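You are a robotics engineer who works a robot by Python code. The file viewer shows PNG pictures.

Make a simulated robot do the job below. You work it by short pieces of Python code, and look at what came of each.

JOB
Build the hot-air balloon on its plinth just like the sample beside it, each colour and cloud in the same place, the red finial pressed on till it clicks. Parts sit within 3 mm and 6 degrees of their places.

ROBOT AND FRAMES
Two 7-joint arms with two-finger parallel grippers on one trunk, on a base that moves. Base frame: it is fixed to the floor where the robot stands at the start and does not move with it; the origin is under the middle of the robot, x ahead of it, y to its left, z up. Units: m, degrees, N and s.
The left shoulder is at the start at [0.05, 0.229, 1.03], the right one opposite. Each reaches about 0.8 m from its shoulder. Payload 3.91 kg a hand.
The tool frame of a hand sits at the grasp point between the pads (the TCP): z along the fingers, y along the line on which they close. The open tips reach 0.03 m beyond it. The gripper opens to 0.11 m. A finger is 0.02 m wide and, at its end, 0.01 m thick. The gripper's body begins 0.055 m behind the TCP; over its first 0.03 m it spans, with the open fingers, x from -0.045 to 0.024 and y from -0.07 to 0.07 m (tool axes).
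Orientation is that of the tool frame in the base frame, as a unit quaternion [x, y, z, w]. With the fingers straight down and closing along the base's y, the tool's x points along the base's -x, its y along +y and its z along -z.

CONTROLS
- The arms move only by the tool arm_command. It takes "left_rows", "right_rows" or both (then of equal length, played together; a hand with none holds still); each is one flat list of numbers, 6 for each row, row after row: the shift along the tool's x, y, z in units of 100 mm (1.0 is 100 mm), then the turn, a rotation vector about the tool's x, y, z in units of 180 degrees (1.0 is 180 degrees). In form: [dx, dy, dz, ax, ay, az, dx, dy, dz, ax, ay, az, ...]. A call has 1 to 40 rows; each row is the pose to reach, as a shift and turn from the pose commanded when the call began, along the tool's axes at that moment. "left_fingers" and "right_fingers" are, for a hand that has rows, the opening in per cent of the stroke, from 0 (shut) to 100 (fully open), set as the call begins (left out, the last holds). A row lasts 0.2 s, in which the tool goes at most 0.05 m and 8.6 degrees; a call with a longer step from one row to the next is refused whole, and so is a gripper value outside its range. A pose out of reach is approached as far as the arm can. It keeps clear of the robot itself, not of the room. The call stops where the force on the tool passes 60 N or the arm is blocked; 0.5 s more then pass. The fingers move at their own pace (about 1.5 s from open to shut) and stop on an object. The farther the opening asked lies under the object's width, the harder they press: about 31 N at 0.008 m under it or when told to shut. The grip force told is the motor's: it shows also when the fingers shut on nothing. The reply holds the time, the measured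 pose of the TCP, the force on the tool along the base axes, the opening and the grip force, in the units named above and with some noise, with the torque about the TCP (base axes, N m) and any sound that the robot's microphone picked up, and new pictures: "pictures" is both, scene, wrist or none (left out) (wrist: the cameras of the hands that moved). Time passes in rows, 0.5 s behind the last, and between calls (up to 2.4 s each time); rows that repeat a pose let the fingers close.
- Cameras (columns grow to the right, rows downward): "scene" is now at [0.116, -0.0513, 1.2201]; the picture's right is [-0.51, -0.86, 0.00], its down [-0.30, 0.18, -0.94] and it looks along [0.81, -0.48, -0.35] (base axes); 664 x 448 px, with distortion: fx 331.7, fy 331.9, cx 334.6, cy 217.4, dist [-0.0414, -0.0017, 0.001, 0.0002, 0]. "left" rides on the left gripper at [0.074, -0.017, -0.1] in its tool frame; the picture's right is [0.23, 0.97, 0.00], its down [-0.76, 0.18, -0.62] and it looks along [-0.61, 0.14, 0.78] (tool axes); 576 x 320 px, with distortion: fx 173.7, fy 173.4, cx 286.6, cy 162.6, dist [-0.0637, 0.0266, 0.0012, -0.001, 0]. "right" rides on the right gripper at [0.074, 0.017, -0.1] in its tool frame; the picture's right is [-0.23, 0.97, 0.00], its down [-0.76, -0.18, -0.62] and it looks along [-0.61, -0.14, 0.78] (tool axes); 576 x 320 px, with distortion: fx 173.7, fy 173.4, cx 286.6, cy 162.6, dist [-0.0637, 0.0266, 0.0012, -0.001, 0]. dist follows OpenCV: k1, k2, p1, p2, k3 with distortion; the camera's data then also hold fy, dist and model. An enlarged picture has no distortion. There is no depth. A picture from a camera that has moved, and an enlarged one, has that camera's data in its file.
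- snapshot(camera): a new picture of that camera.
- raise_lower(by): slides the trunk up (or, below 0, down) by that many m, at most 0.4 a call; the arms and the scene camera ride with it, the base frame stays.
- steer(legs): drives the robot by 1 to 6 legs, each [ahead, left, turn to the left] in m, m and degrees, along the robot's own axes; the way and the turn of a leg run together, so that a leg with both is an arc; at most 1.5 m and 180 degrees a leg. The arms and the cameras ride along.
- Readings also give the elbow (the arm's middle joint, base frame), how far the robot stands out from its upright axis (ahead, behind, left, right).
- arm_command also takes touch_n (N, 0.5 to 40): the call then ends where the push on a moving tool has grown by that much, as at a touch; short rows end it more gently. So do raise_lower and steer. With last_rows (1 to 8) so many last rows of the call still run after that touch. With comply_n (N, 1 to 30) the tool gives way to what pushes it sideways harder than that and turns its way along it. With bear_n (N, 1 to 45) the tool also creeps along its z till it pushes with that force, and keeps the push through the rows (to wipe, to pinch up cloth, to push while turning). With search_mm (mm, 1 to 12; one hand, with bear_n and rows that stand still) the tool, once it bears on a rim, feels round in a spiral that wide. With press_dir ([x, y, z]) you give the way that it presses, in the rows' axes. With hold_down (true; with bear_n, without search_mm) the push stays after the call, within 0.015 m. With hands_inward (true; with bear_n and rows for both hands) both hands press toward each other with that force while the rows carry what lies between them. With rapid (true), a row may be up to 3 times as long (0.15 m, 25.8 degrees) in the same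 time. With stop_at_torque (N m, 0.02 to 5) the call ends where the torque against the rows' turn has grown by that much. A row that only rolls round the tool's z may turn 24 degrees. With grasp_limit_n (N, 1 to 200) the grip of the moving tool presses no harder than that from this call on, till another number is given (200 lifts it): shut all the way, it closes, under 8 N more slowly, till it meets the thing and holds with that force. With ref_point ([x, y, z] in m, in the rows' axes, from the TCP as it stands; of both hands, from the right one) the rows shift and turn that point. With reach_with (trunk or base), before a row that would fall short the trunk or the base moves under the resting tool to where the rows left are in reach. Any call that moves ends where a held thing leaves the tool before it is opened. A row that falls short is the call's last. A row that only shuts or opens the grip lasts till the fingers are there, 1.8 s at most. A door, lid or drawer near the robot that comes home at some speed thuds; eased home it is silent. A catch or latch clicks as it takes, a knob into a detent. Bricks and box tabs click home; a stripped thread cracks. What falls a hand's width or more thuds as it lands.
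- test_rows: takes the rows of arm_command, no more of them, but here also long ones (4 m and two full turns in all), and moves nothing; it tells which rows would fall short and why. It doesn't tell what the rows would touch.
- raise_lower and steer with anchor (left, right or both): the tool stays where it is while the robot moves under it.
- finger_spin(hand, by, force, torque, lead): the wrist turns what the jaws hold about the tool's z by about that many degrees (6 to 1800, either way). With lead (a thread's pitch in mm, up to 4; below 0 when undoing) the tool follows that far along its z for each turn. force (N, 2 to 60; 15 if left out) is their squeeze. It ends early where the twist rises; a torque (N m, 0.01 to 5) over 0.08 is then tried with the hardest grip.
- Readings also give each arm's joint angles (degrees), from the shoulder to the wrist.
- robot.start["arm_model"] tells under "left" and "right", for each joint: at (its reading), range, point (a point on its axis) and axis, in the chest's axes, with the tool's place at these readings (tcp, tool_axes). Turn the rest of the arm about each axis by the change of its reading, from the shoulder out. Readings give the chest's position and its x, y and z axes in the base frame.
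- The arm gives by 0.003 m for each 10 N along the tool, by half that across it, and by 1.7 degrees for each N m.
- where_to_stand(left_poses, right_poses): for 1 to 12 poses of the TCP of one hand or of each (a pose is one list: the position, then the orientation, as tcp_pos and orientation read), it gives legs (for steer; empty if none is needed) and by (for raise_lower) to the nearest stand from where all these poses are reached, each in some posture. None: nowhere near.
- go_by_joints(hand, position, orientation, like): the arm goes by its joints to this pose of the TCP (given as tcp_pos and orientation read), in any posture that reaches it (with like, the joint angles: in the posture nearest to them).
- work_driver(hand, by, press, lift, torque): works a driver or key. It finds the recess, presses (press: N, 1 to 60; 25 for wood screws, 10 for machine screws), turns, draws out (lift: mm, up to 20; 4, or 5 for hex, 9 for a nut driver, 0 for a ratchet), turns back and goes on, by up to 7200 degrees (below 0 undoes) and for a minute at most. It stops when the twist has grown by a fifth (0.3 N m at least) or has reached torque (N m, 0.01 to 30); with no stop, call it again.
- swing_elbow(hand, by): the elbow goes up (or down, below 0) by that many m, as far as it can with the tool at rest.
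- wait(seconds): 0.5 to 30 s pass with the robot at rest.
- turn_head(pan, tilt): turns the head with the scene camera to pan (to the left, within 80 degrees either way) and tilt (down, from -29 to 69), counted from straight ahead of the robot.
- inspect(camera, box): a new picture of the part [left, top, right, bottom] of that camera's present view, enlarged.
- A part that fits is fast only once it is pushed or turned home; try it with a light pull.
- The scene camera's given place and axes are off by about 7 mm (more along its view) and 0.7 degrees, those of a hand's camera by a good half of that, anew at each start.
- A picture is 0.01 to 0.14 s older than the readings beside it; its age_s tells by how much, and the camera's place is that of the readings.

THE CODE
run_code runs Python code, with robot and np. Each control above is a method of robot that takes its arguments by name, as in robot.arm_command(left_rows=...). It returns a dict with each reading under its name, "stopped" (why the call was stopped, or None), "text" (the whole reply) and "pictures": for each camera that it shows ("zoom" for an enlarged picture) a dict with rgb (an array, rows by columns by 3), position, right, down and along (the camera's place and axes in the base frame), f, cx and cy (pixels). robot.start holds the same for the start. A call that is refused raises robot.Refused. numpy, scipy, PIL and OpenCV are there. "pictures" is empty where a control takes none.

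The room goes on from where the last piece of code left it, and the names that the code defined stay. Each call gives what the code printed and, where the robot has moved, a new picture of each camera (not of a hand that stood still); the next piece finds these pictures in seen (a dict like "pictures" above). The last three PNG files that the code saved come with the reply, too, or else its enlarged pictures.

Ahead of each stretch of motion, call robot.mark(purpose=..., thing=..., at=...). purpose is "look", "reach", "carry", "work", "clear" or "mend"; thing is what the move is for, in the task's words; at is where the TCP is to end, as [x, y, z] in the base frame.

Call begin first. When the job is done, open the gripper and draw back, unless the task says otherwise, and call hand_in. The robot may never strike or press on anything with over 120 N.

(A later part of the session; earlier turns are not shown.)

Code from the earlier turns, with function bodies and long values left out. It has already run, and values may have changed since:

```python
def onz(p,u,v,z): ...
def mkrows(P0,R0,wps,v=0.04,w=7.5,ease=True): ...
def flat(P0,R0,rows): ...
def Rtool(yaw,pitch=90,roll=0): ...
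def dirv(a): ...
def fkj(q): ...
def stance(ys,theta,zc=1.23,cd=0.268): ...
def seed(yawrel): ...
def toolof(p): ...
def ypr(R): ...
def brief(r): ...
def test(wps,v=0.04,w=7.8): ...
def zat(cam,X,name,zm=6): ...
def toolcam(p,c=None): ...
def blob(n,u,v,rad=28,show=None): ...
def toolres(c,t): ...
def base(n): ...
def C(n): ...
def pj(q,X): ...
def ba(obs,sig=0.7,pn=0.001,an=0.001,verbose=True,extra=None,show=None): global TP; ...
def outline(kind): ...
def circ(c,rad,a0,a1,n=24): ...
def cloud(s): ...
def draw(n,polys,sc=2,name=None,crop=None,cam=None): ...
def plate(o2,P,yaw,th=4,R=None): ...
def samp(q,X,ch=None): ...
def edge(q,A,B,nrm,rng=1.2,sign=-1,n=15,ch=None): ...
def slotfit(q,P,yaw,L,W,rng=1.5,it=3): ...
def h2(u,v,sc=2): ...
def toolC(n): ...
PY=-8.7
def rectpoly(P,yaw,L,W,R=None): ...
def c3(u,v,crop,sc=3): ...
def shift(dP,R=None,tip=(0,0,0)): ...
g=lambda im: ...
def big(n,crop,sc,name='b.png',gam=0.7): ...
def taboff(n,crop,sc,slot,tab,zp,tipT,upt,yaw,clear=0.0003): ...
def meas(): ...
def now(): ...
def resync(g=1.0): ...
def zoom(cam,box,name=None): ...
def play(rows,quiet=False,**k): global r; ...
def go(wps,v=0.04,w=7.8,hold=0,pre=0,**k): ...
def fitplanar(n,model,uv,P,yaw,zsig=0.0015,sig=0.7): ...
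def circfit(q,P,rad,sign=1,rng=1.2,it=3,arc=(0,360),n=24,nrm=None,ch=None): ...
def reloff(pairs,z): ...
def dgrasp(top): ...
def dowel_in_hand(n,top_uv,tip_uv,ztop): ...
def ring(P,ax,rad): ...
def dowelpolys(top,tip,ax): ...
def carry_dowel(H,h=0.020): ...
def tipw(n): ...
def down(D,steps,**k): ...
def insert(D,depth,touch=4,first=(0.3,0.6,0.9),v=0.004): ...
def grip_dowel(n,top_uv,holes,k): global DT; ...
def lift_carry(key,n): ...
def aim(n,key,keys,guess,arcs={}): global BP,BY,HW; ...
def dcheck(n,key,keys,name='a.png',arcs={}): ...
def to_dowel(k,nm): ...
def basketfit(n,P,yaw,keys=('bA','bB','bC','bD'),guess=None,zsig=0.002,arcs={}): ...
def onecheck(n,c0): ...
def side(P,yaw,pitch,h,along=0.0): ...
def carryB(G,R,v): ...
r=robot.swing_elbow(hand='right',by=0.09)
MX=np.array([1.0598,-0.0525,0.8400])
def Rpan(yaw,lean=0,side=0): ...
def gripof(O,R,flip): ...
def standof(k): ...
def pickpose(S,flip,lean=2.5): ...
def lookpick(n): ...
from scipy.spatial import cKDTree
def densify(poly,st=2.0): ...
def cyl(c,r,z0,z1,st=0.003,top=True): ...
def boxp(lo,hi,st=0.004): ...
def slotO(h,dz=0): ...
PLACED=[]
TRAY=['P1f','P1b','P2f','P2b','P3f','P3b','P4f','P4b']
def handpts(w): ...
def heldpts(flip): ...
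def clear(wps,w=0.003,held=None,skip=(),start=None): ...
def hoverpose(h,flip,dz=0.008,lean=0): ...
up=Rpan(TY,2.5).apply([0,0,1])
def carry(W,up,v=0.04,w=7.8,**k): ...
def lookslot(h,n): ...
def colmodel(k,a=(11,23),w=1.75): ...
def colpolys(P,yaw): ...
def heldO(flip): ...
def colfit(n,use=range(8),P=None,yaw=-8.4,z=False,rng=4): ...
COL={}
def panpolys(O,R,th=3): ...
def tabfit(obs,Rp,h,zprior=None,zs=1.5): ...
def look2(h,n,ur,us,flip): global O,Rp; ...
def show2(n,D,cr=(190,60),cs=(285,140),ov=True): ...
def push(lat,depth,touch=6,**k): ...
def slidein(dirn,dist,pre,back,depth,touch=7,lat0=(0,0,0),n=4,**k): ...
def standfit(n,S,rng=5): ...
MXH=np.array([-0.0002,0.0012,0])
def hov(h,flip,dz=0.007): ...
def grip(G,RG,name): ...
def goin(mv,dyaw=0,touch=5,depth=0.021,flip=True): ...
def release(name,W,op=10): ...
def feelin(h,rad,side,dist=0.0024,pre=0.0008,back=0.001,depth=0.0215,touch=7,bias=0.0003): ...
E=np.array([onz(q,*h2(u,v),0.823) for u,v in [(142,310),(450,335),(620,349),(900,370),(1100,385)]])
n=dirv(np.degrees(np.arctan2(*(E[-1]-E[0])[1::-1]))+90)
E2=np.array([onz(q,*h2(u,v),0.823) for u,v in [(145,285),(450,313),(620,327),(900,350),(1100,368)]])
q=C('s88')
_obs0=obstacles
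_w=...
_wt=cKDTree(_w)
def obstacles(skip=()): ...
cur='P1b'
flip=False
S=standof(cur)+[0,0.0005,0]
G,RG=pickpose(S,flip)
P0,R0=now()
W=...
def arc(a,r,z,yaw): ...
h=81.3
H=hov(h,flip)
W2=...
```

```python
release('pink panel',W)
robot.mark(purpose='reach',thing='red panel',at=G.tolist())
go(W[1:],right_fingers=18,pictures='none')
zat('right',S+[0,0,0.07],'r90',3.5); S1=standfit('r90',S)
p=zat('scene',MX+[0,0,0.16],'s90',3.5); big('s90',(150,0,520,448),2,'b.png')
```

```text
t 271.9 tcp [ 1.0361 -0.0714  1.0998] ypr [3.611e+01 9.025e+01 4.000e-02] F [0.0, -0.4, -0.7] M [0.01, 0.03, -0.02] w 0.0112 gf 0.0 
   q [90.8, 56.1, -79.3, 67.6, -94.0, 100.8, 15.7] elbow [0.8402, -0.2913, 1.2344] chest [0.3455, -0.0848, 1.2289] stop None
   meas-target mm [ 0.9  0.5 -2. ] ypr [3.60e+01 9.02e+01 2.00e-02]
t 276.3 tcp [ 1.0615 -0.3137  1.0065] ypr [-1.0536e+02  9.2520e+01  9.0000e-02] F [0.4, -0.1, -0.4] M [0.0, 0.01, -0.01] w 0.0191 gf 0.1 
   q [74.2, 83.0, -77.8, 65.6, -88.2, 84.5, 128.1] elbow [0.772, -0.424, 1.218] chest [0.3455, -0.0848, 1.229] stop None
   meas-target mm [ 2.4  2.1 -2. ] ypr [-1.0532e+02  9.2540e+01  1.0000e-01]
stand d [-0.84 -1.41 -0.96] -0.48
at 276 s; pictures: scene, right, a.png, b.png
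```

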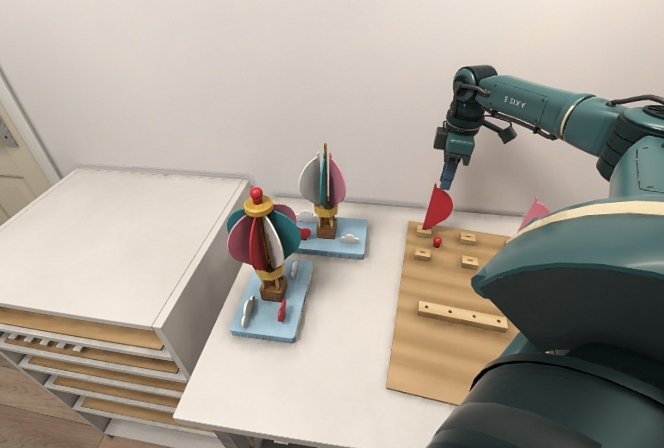

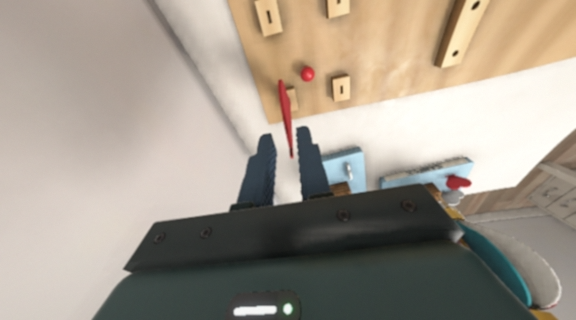

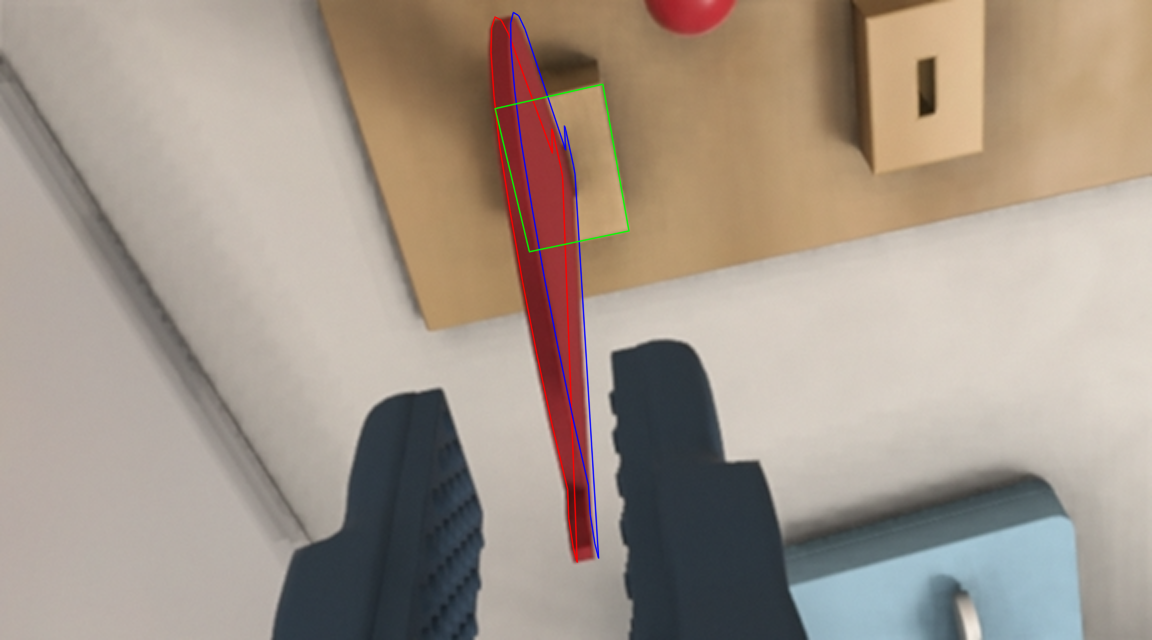

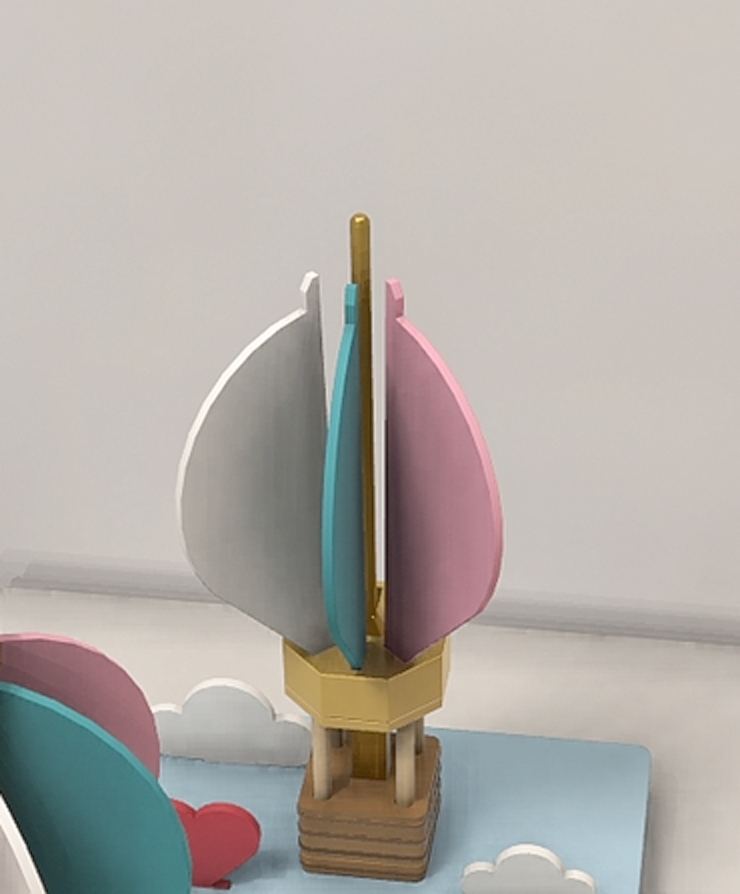

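```python
S=S1+[0.0004,0,0]; G,RG=pickpose(S,flip)
if grip(G,RG,'red panel'):
    zat('right',S+[0,0,0.01],'r91',6)
    robot.mark(purpose='carry',thing='red panel',at=(H[0]-[0,0,0.025]).tolist())
    carry(W2,up,v=0.036,pictures='none')
    lookslot(h,'92'); COL['r92']=colfit('r92',[0,1,7]); O,Rp=heldO(flip)
    D0=O-COL['r92'][0]; draw('r92',colpolys(*COL['r92'])+panpolys(O,Rp),2,'a.png'); big('r92',(220,90,360,230),7,'b.png'); big('s92',(182,112,482,336),3,'c.png')
```

```text
t 277.7 tcp [ 1.0586 -0.3149  0.9703] ypr [-104.95   92.68    0.11] F [-0.4, 1.0, 0.1] M [0.0, 0.02, 0.02] w 0.0191 gf 0.1 
   q [69.7, 82.3, -79.7, 64.9, -86.1, 78.4, 127.4] elbow [0.773, -0.4198, 1.2125] chest [0.3454, -0.0848, 1.2289] stop None
   meas-target mm [-0.3  0.7  1.5] ypr [-105.07   92.52    0.11]
t 278.8 tcp [ 1.0586 -0.3148  0.9701] ypr [-104.95   92.68    0.11] F [-0.1, -0.2, 0.6] M [-0.03, 0.03, 0.01] w 0.0024 gf 31.0 
   q [69.6, 82.3, -79.7, 64.9, -86.1, 78.4, 127.4] elbow [0.773, -0.4198, 1.2125] chest [0.3454, -0.0848, 1.2289] stop None
   meas-target mm [-0.3  0.6  0.9] ypr [-1.0507e+02  9.2510e+01  1.0000e-01]
t 285.0 tcp [ 1.0649 -0.0144  1.0824] ypr [81.56 90.17 -0.15] F [-0.4, 0.0, 0.6] M [-0.02, -0.01, 0.01] w 0.0025 gf 19.6 
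   q [90.1, 42.1, -79.7, 47.8, -96.9, 97.9, -35.7] elbow [0.8441, -0.215, 1.2338] chest [0.3466, -0.0851, 1.2307] stop None
   meas-target mm [-0.3  0.5  0.8] ypr [81.45 90.05 -0.12]
r92 collar d mm [0.59 0.64] yaw -8.76 score -0.84
at 285 s; pictures: scene, right, a.png, b.png, c.png
```

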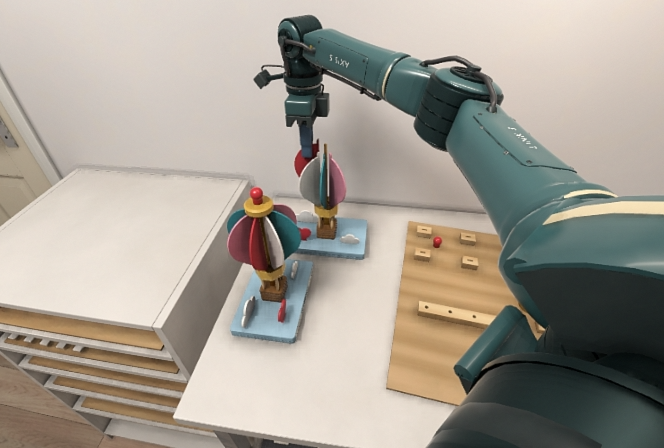

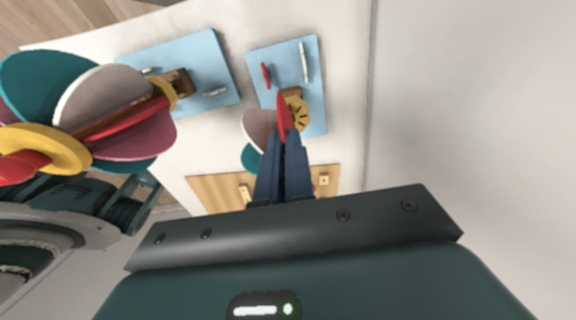

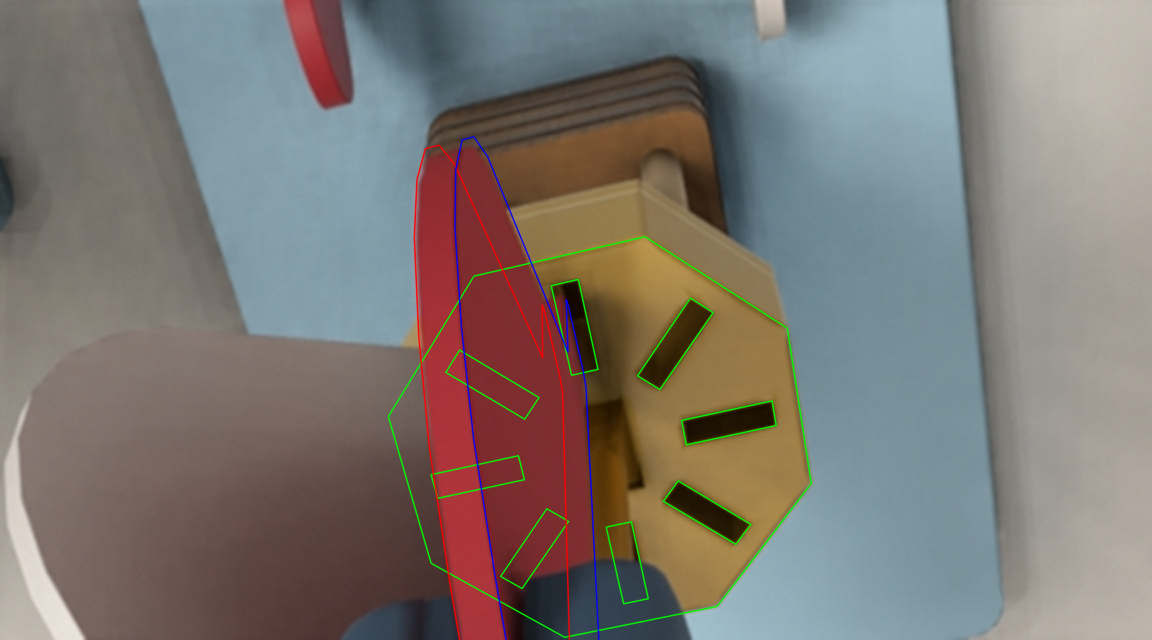

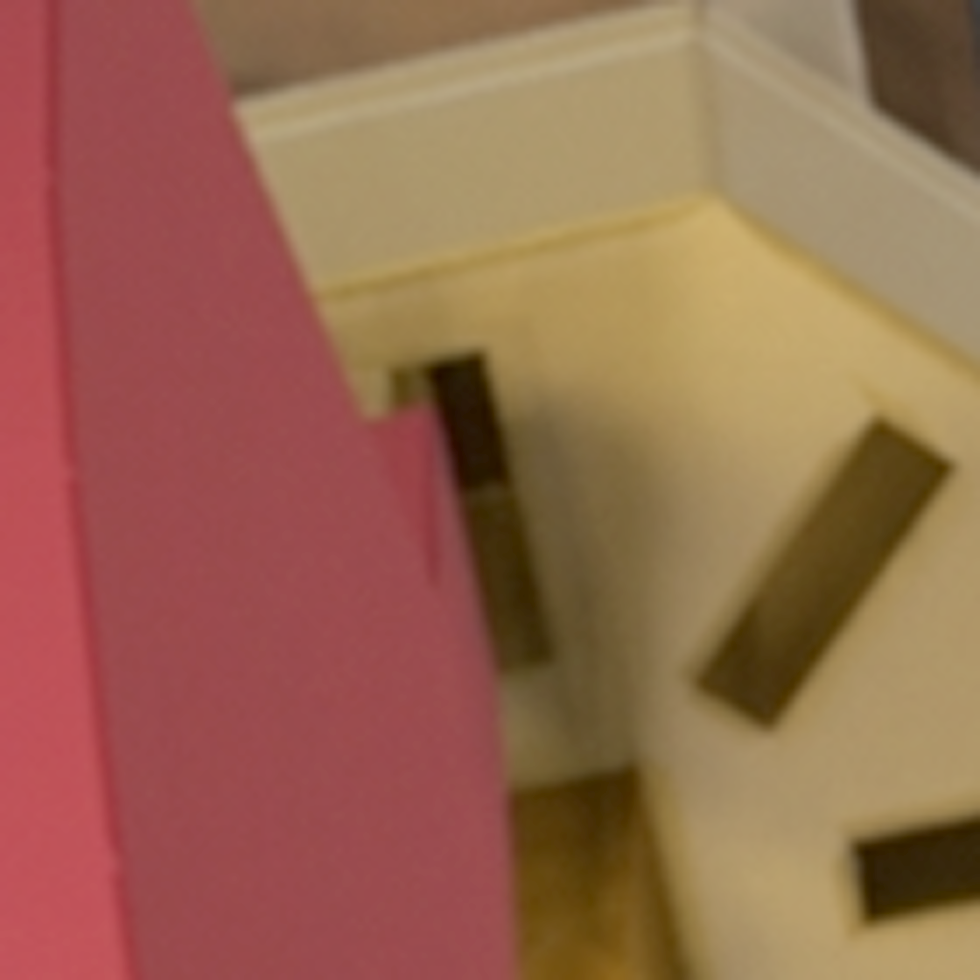

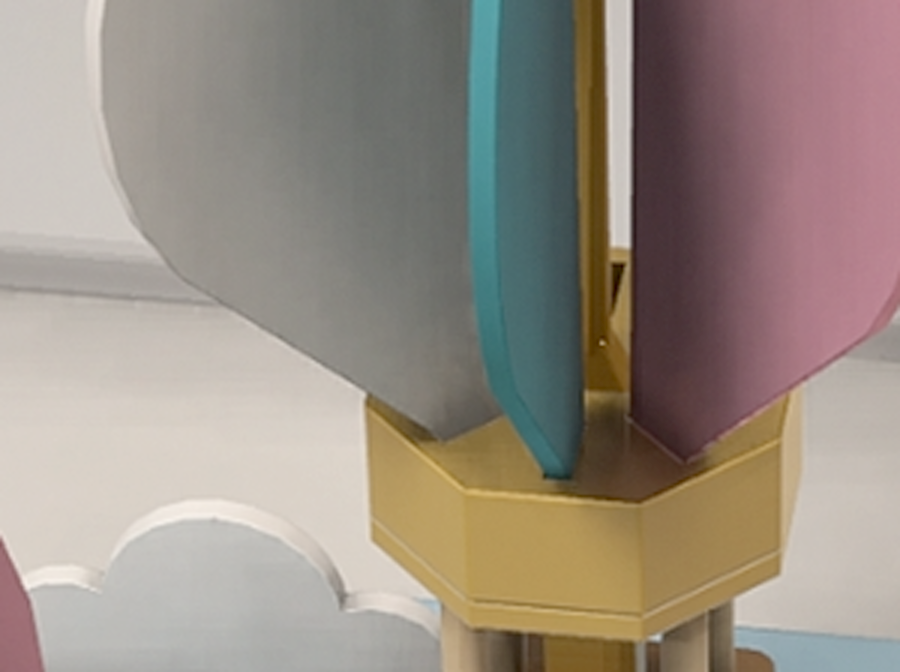

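```python
cr=(220,90)
obs=[('r92',(11.4,-1.5,1.5),c3(432,402,cr,7)),('r92',(11.4,-1.5,18),c3(435,583,cr,7)),('r92',(0,-1.5,1.5),c3(500,690,cr,7))]
D,mv=tabfit(obs,Rp,h,zprior=6,zs=0.7); print(Rp.inv().apply(D-D0)*1000)
draw('r92',colpolys(*COL['r92'])+panpolys(COL['r92'][0]+D,Rp),7,'a.png',crop=(220,90,360,230))
```

```text
tab centre off: radial 1.69 left 1.47 height 5.89 res [-0.2 -0.8  0.2 -0.7 -0.   1.7 -0.2]
[ 0.27835481  0.29226708 -1.51094247]
at 285 s; pictures: a.png
```

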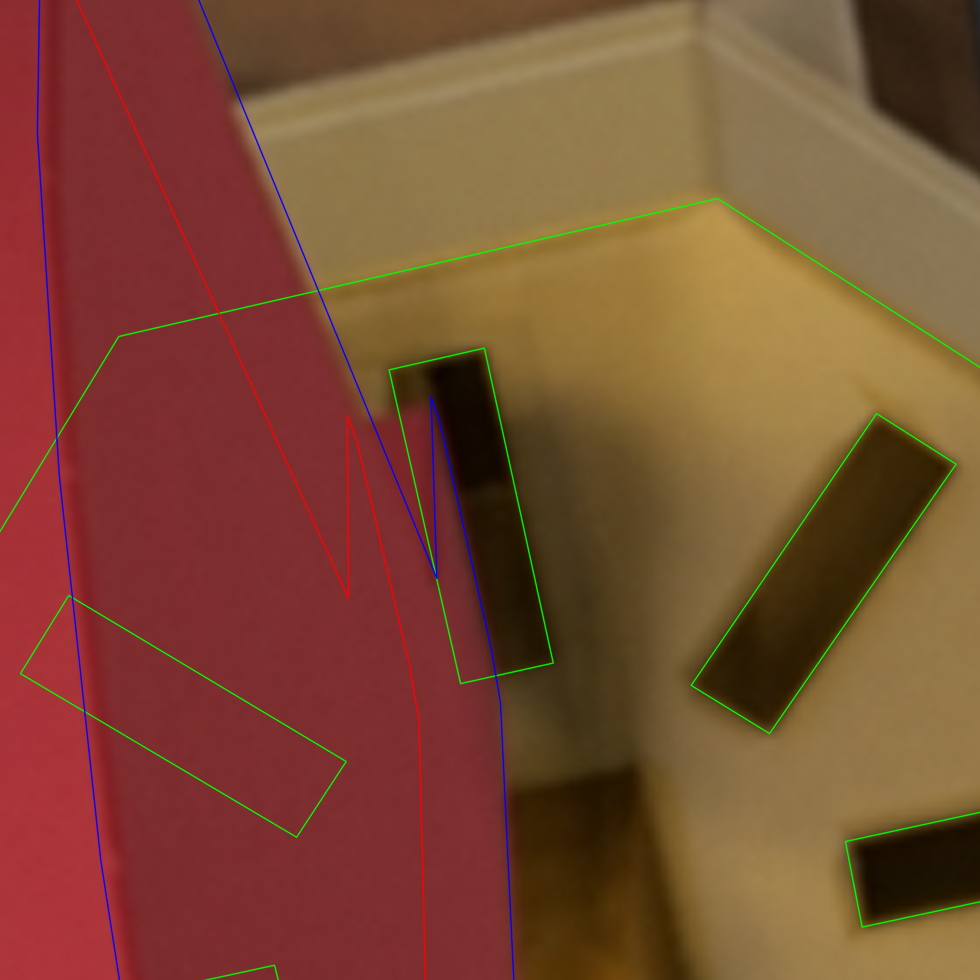

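```python
dp=goin(mv,-0.2,flip=False)
def look1(h,n,use,dp):
    global O,Rp
    lookslot(h,n); COL['r'+n]=colfit('r'+n,use); O,Rp=heldO(flip)
    Dz=np.r_[(0.0113*dirv(h+COL['r'+n][1]-PY))[:2],-min(dp,18)*1e-3]
    draw('r'+n,colpolys(*COL['r'+n])+panpolys(COL['r'+n][0]+Dz,Rp),7,'a.png',crop=(220,90,360,230))
look1(h,'93',[0,1,7],dp)
```

```text
t 286.9 tcp [ 1.0637 -0.0174  1.0758] ypr [81.49 90.17 -0.15] F [-0.6, -0.5, 1.7] M [-0.04, 0.0, -0.04] w 0.0025 gf 19.2 
   q [89.4, 42.8, -79.7, 48.7, -96.9, 97.3, -35.4] elbow [0.8468, -0.221, 1.2318] chest [0.3464, -0.0852, 1.2307] stop stopped in row 7 (right hand): the force on the tool changed by as much as was asked; the commanded pose now lies on the row's line, as far along as the tool got
   > stopped in row 7 (right hand): the force on the tool changed by as much as was asked; the commanded pose now lies on the row's line, as far along as the tool got
   meas-target mm [-1.5 -1.3 21.8] ypr [81.34 90.1  -0.15]
   went [-0.1 -3.4 -5.5] past the mouth -0.4
r93 collar d mm [0.1  0.26] yaw -8.78 score -0.84
at 287 s; pictures: scene, right, a.png
```

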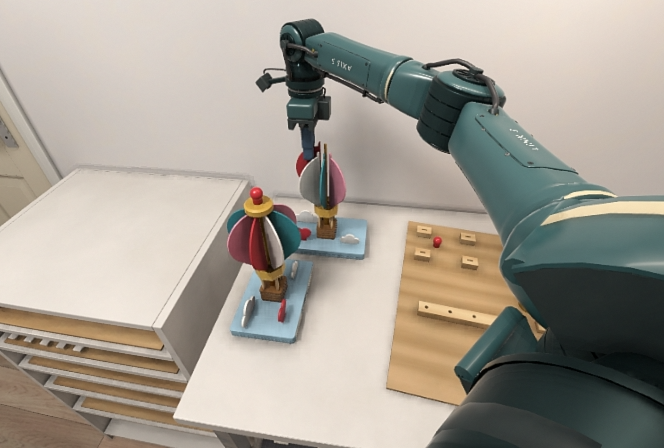

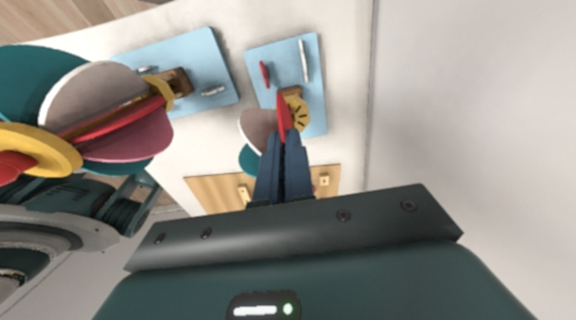

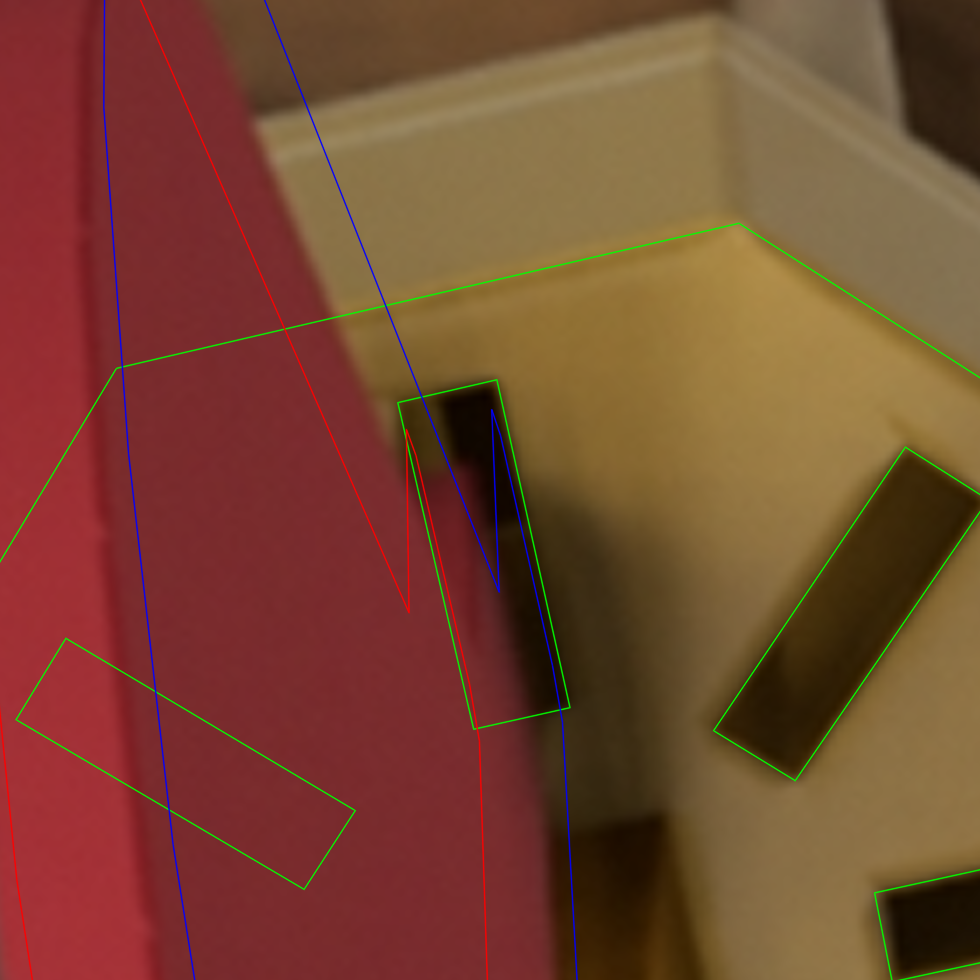

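```python
D,mv=tabfit([('r93',(11.4,-1.5,1.5),c3(472,462,cr,7))],Rp,h,zprior=0,zs=0.2)
dp=feelin(h,0.0016,-1,dist=0.0028,bias=0)
look1(h,'94',[0,1,7],dp)
```

```text
tab centre off: radial -1.79 left 1.08 height -0.01 res [-0. -0. -0.]
t 289.8 tcp [ 1.0675 -0.0165  1.0578] ypr [8.124e+01 9.007e+01 9.000e-02] F [-0.5, 0.0, 7.0] M [-0.25, 0.1, -0.02] w 0.0025 gf 19.4 
   q [87.6, 42.2, -79.9, 47.6, -97.2, 95.1, -35.9] elbow [0.8446, -0.2137, 1.2225] chest [0.3458, -0.086, 1.2292] stop None
   meas-target mm [0.5 0.7 2.2] ypr [81.24 90.05  0.13]
   went [  2.5   2.  -19.3]
r94 collar d mm [1.11 0.82] yaw -8.6 score -0.8
at 290 s; pictures: scene, right, a.png
```

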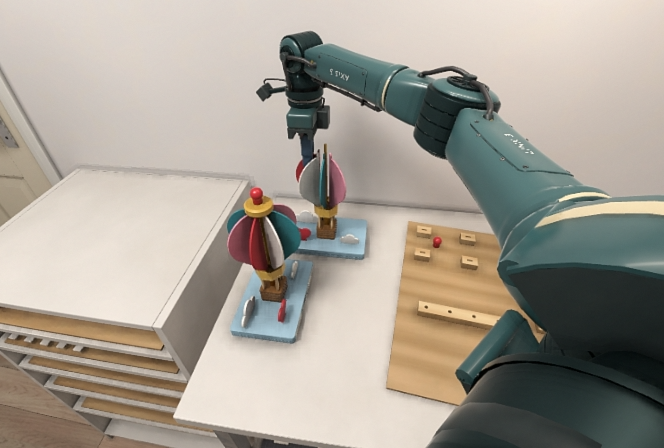

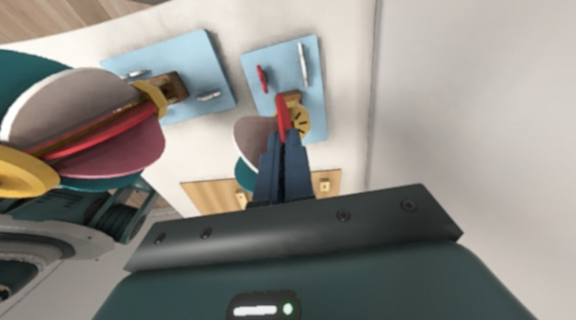

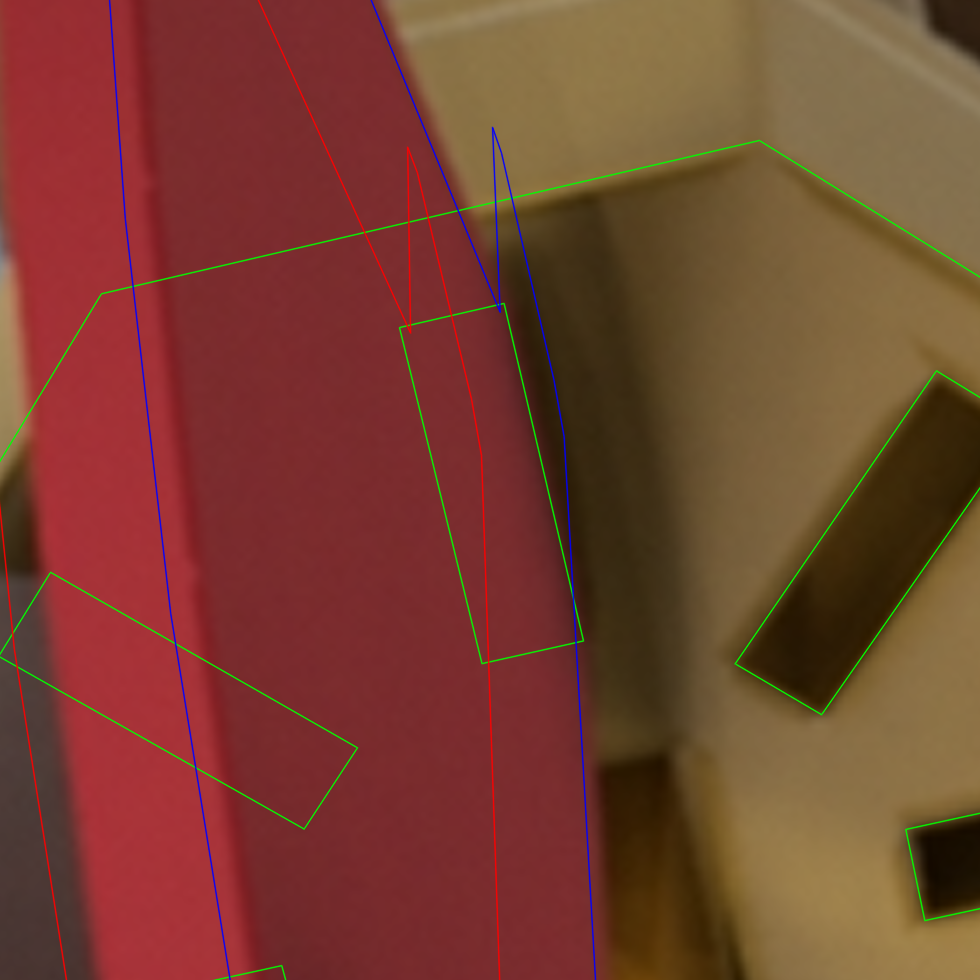

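```python
TRAY.remove('P1b'); PLACED.append(81.3)
cur='P3b'; flip=False; S=standof(cur); G,RG=pickpose(S,flip); print(G,ypr(RG))
P0,R0=now()
W=[(P0+[0,0,0.048],R0),(P0+[0.003,-0.012,0.066],Rtool(74,90)),(np.array([1.062,-0.10,1.122]),Rtool(45,90)),(np.array([1.04,-0.25,1.095]),Rtool(-15,90)),(np.array([1.01,-0.46,1.055]),Rtool(-85,91.5)),(G+0.06*up+[0,0.003,0],Rtool(-102,92.5)),(G+0.04*up,RG)]
clear(W[:1],w=0.011); clear(W[1:],w=0.02,start=W[0])
h=36.3; H=hov(h,flip)
W2=[(np.array([1.012,-0.48,1.035]),Rtool(-98,91.5)),(np.array([1.05,-0.25,1.085]),Rtool(-58,90)),arc(-65,0.058,1.092,-22),arc(-35,0.043,1.092,-3),arc(-8,0.038,1.092,12),arc(22,0.04,1.09,28),H]
clear([(G+0.024*up,RG)]+W2,held=heldpts(flip),skip=[cur],start=(G,RG)); test(W+[(G,RG),(G+0.024*up,RG)]+W2+[(H[0]-[0,0,0.025],H[1])])
```

```text
[ 1.00283804 -0.51672928  0.96877994] [-105.3   92.5    0. ]
clear mm: {'hand-mast': (np.float64(22.2), 0.0), 'hand-slot126': (np.float64(8.3), 0.43), 'hand-slot171': (np.float64(24.9), 0.0), 'hand-slot-143': (np.float64(34.7), 0.0), 'hand-slot81': (np.float64(4.1), 0.0)}
clear mm: {'hand-mast': (np.float64(11.4), 0.08), 'hand-slot126': (np.float64(17.8), 0.0), 'hand-slot171': (np.float64(26.2), 0.06), 'hand-slot-143': (np.float64(26.5), 0.09), 'hand-slot81': (np.float64(16.9), 0.0), 'hand-P3b': (np.float64(14.1), 0.99)}
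clear mm: {'hand-wall': (np.float64(13.2), 0.88), 'hand-mast': (np.float64(22.3), 0.84), 'hand-slot-143': (np.float64(36.5), 0.77), 'hand-slot81': (np.float64(9.9), 0.99), 'hand-slot126': (np.float64(26.7), 0.99), 'hand-slot171': (np.float64(36.4), 0.99), 'held-collar': (np.float64(7.0), 0.99), 'held-slot-143': (np.float64(23.3), 0.86), 'held-mast': (np.float64(9.7), 0.99), 'held-slot171': (np.float64(22.2), 0.99), 'held-slot126': (np.float64(16.6), 0.99), 'held-slot81': (np.float64(8.5), 0.99)}
40 right hand would fall short: row 22, 23, 24, 25 (row 22: joint 7 at its end (1 is at the shoulder); short by 0.007 m and 84.0 degrees; another posture of the arm reaches the last pose; with reach_with the robot looks for a place from which the rows are in reach)
at 290 s; pictures: scene
```

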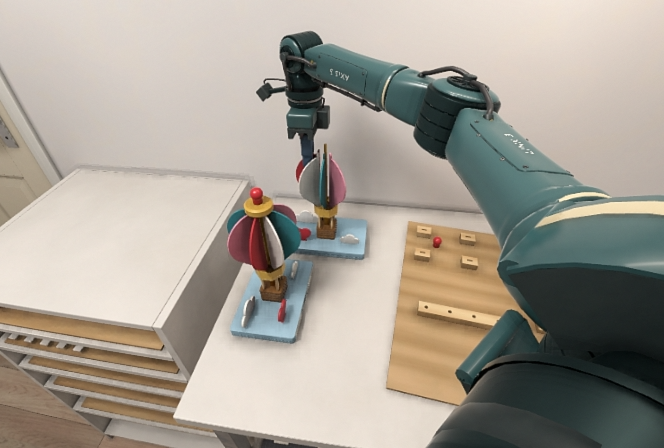

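```python
def test(wps,v=0.04,w=7.8):
    P0,R0=now(); rows=mkrows(P0,R0,wps,v,w)
    if len(rows)>40: rows=[rows[int(i)] for i in np.linspace(0,len(rows)-1,40)]
    F=np.array(flat(P0,R0,rows)).reshape(-1,6); prev=np.zeros(3)
    for f in F:
        a=np.linalg.norm(f[3:])
        if a>0.3:
            alt=f[3:]*(a-2)/a
            if np.linalg.norm(alt-prev)<np.linalg.norm(f[3:]-prev): f[3:]=alt
        prev=f[3:].copy()
    t=robot.test_rows(right_rows=F.ravel().tolist()); print(len(rows),t['text']); return t['text'].startswith('every row is in reach')
test(W+[(G,RG),(G+0.024*up,RG)]+W2+[(H[0]-[0,0,0.025],H[1])])
```

```text
40 every row is in reach
at 290 s; pictures: scene
```

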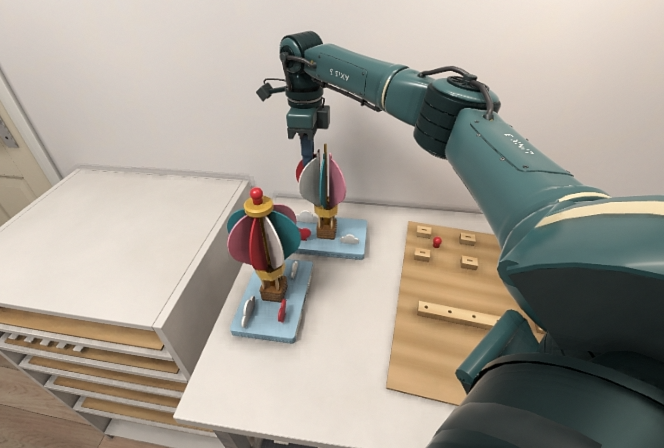

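```python
release('red panel',W)
robot.mark(purpose='reach',thing='pink panel',at=G.tolist())
go(W[1:],right_fingers=18,pictures='none')
zat('right',S+[0,0,0.07],'r95',3.5); S1=standfit('r95',S)
p=zat('scene',MX+[0,0,0.16],'s95',3.5); big('s95',(150,0,520,448),2,'b.png')
```

```text
t 292.6 tcp [ 1.0672 -0.0171  1.1024] ypr [81.4 90.   0. ] F [0.3, 0.6, 0.2] M [0.03, 0.03, -0.01] w 0.0113 gf 0.0 
   q [92.3, 41.4, -79.5, 46.1, -97.2, 99.9, -36.7] elbow [0.8429, -0.2094, 1.2446] chest [0.3462, -0.0854, 1.2294] stop None
   meas-target mm [ 0.6  0.3 -0.6] ypr [8.132e+01 9.002e+01 9.000e-02]
t 298.2 tcp [ 1.0026 -0.518   1.0062] ypr [-105.37   92.82   -0.27] F [-0.1, 0.2, 0.1] M [-0.03, 0.03, 0.01] w 0.0197 gf 0.0 
   q [75.3, 101.1, -87.9, 56.9, -78.0, 80.5, 100.6] elbow [0.7054, -0.4828, 1.2373] chest [0.346, -0.0853, 1.2268] stop None
   meas-target mm [ 0.5  0.  -2.9] ypr [-105.51   92.79   -0.18]
stand d [ 0.72 -0.52 -0.46] -0.51
at 298 s; pictures: scene, right, a.png, b.png
```

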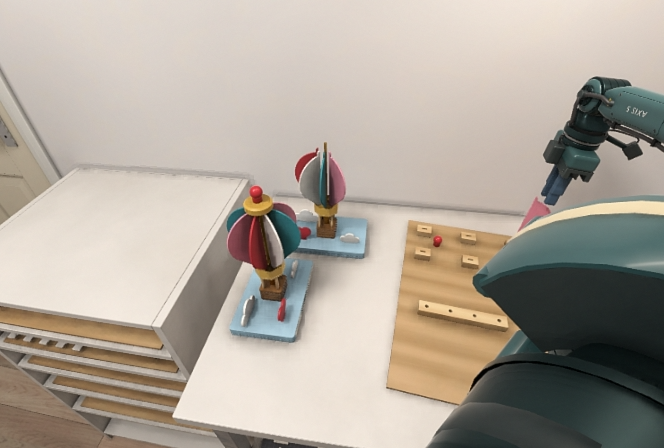

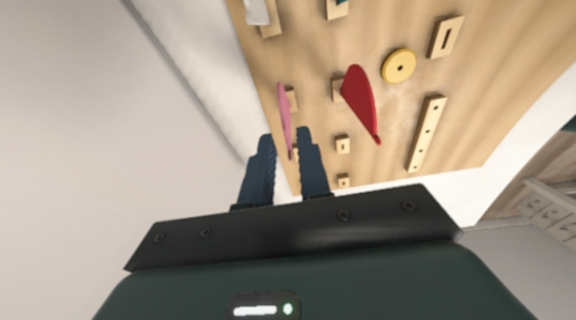

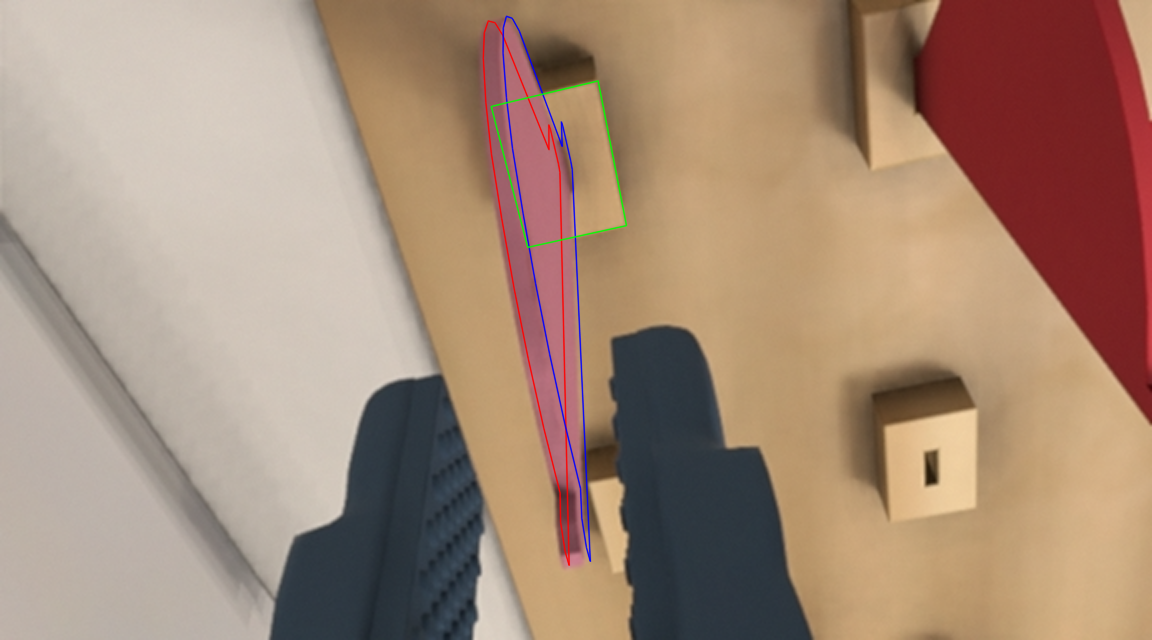

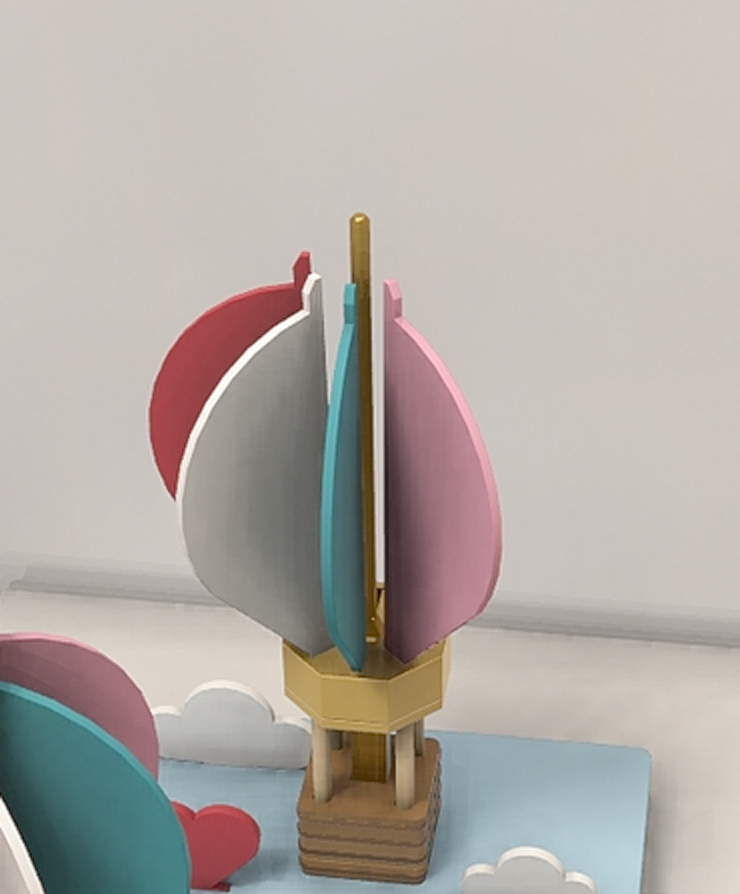

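```python
S=S1+[0.0004,0,0]; G,RG=pickpose(S,flip)
def lookhover(h,n,use):
    global O,Rp,D0
    lookslot(h,n); COL['r'+n]=colfit('r'+n,use); O,Rp=heldO(flip); D0=O-COL['r'+n][0]
    draw('r'+n,colpolys(*COL['r'+n])+panpolys(O,Rp),2,'a.png'); big('r'+n,(220,90,360,230),7,'b.png')
if grip(G,RG,'pink panel'):
    zpick=r['right_tcp_pos'][2]
    robot.mark(purpose='carry',thing='pink panel',at=(H[0]-[0,0,0.025]).tolist())
    carry(W2,up,v=0.038,pictures='none')
    lookhover(h,'96',[0,7,6])
```

```text
t 299.5 tcp [ 1.0044 -0.5166  0.9681] ypr [-105.21   92.82   -0.28] F [-1.1, 0.1, 0.6] M [-0.02, 0.03, 0.0] w 0.0197 gf 0.0 
   q [72.9, 99.0, -94.2, 55.2, -72.5, 73.6, 99.1] elbow [0.7147, -0.4802, 1.2328] chest [0.346, -0.0852, 1.2267] stop None
   meas-target mm [ 0.1  0.4 -0.3] ypr [-105.32   92.76   -0.24]
t 300.7 tcp [ 1.0041 -0.5167  0.9681] ypr [-105.21   92.89   -0.19] F [0.0, 0.2, -0.7] M [0.01, 0.02, 0.01] w 0.0021 gf 30.5 
   q [72.9, 99.0, -94.2, 55.2, -72.5, 73.7, 99.1] elbow [0.7147, -0.4802, 1.2328] chest [0.3459, -0.0852, 1.2267] stop None
   meas-target mm [-0.2  0.2 -0.3] ypr [-105.32   92.79   -0.18]
t 306.2 tcp [ 1.0873 -0.0292  1.0815] ypr [36.36 89.93  0.14] F [0.3, -0.2, 0.6] M [0.02, 0.02, -0.02] w 0.0024 gf 19.5 
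   q [91.0, 39.7, -80.3, 38.4, -97.9, 96.9, 2.6] elbow [0.8429, -0.2009, 1.238] chest [0.3462, -0.0855, 1.2296] stop None
   meas-target mm [-1.3 -0.2  1. ] ypr [36.22 89.85  0.17]
r96 collar d mm [0.84 0.59] yaw -8.87 score -0.88
at 306 s; pictures: scene, right, a.png, b.png
```

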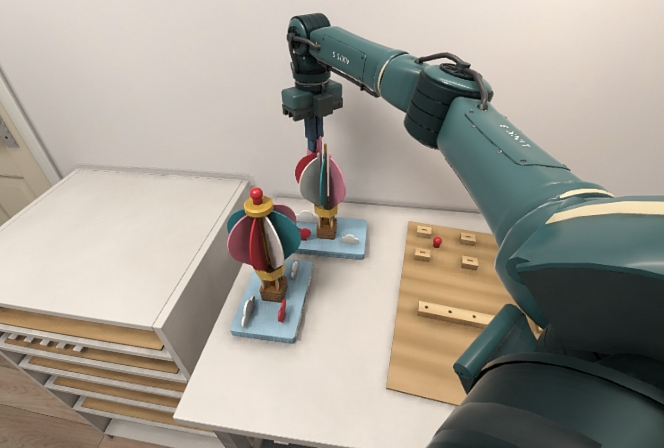

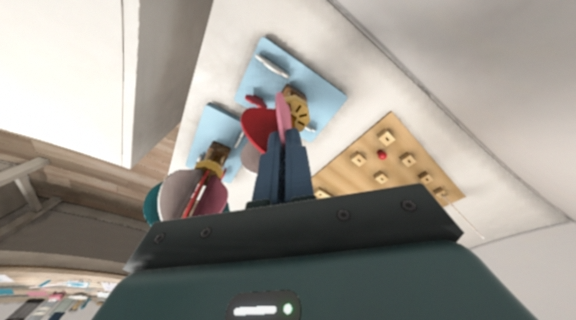

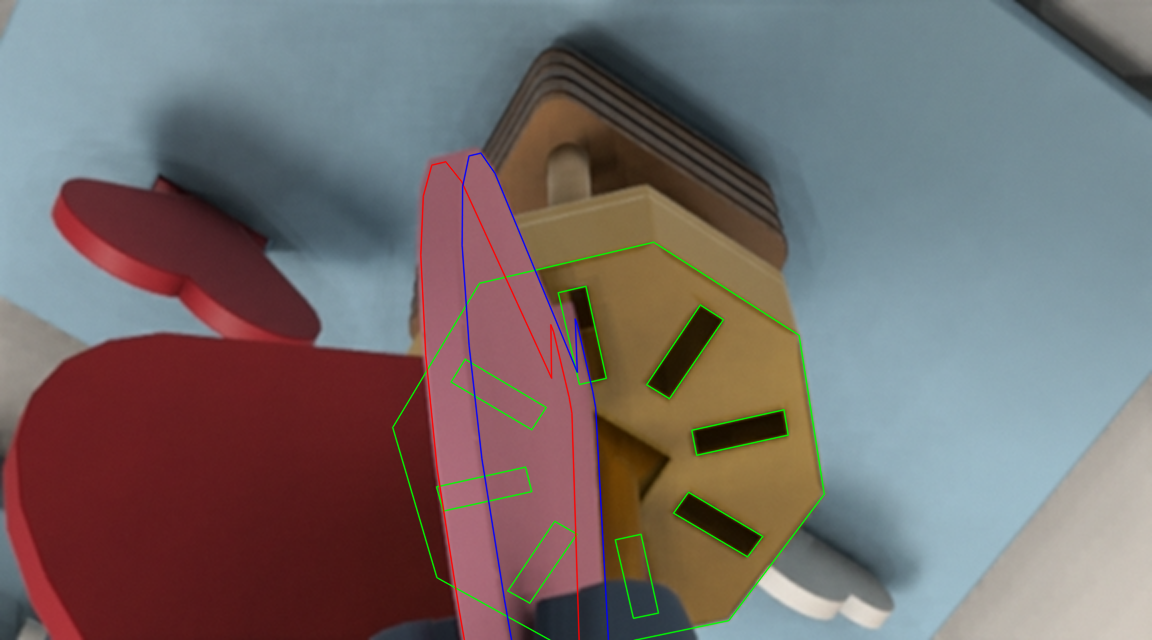

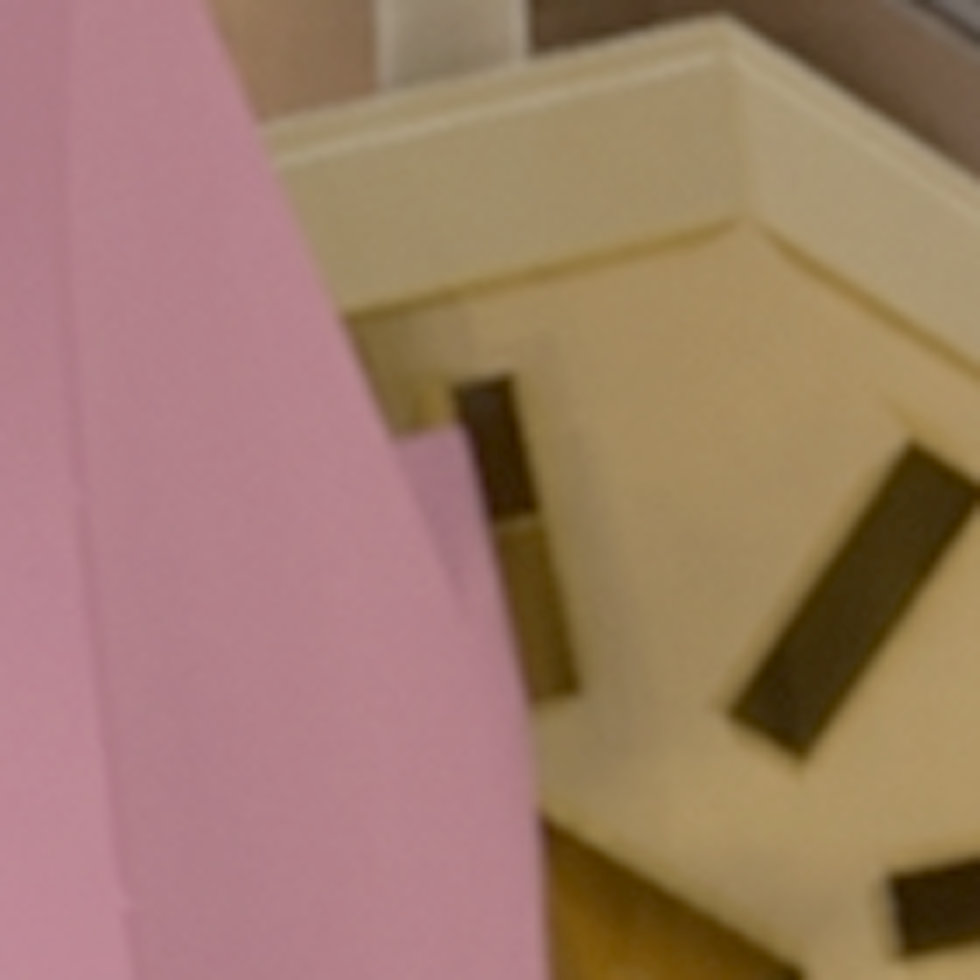

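```python
obs=[('r96',(11.4,-1.5,1.5),c3(463,421,cr,7)),('r96',(11.4,-1.5,18),c3(467,607,cr,7))]
D,mv=tabfit(obs,Rp,h,zprior=6.3,zs=0.7); print(Rp.inv().apply(D-D0)*1000)
assert np.linalg.norm(mv[:2])<0.004
dp=goin(mv,-0.1,flip=False)
look1(h,'97',[0,7,6],dp)
```

```text
tab centre off: radial 1.69 left 1.28 height 6.32 res [-0.2  0.2  0.2 -0.2  0. ]
[ 1.80707452 -0.03453294 -1.16058987]
t 308.1 tcp [ 1.0879 -0.031   1.0743] ypr [36.25 89.93  0.14] F [0.2, -0.1, 0.6] M [-0.02, 0.02, -0.02] w 0.0024 gf 19.1 
   q [90.2, 40.3, -80.2, 39.5, -97.8, 96.3, 3.1] elbow [0.8428, -0.2063, 1.236] chest [0.3461, -0.0855, 1.2296] stop stopped in row 7 (right hand): the force on the tool changed by as much as was asked; the commanded pose now lies on the row's line, as far along as the tool got
   > stopped in row 7 (right hand): the force on the tool changed by as much as was asked; the commanded pose now lies on the row's line, as far along as the tool got
   meas-target mm [-0.1  1.2 20.2] ypr [36.13 89.88  0.18]
   went [ 0.  -0.8 -7.6] past the mouth 1.2
r97 collar d mm [0.79 0.85] yaw -8.96 score -0.88
at 308 s; pictures: scene, right, a.png
```

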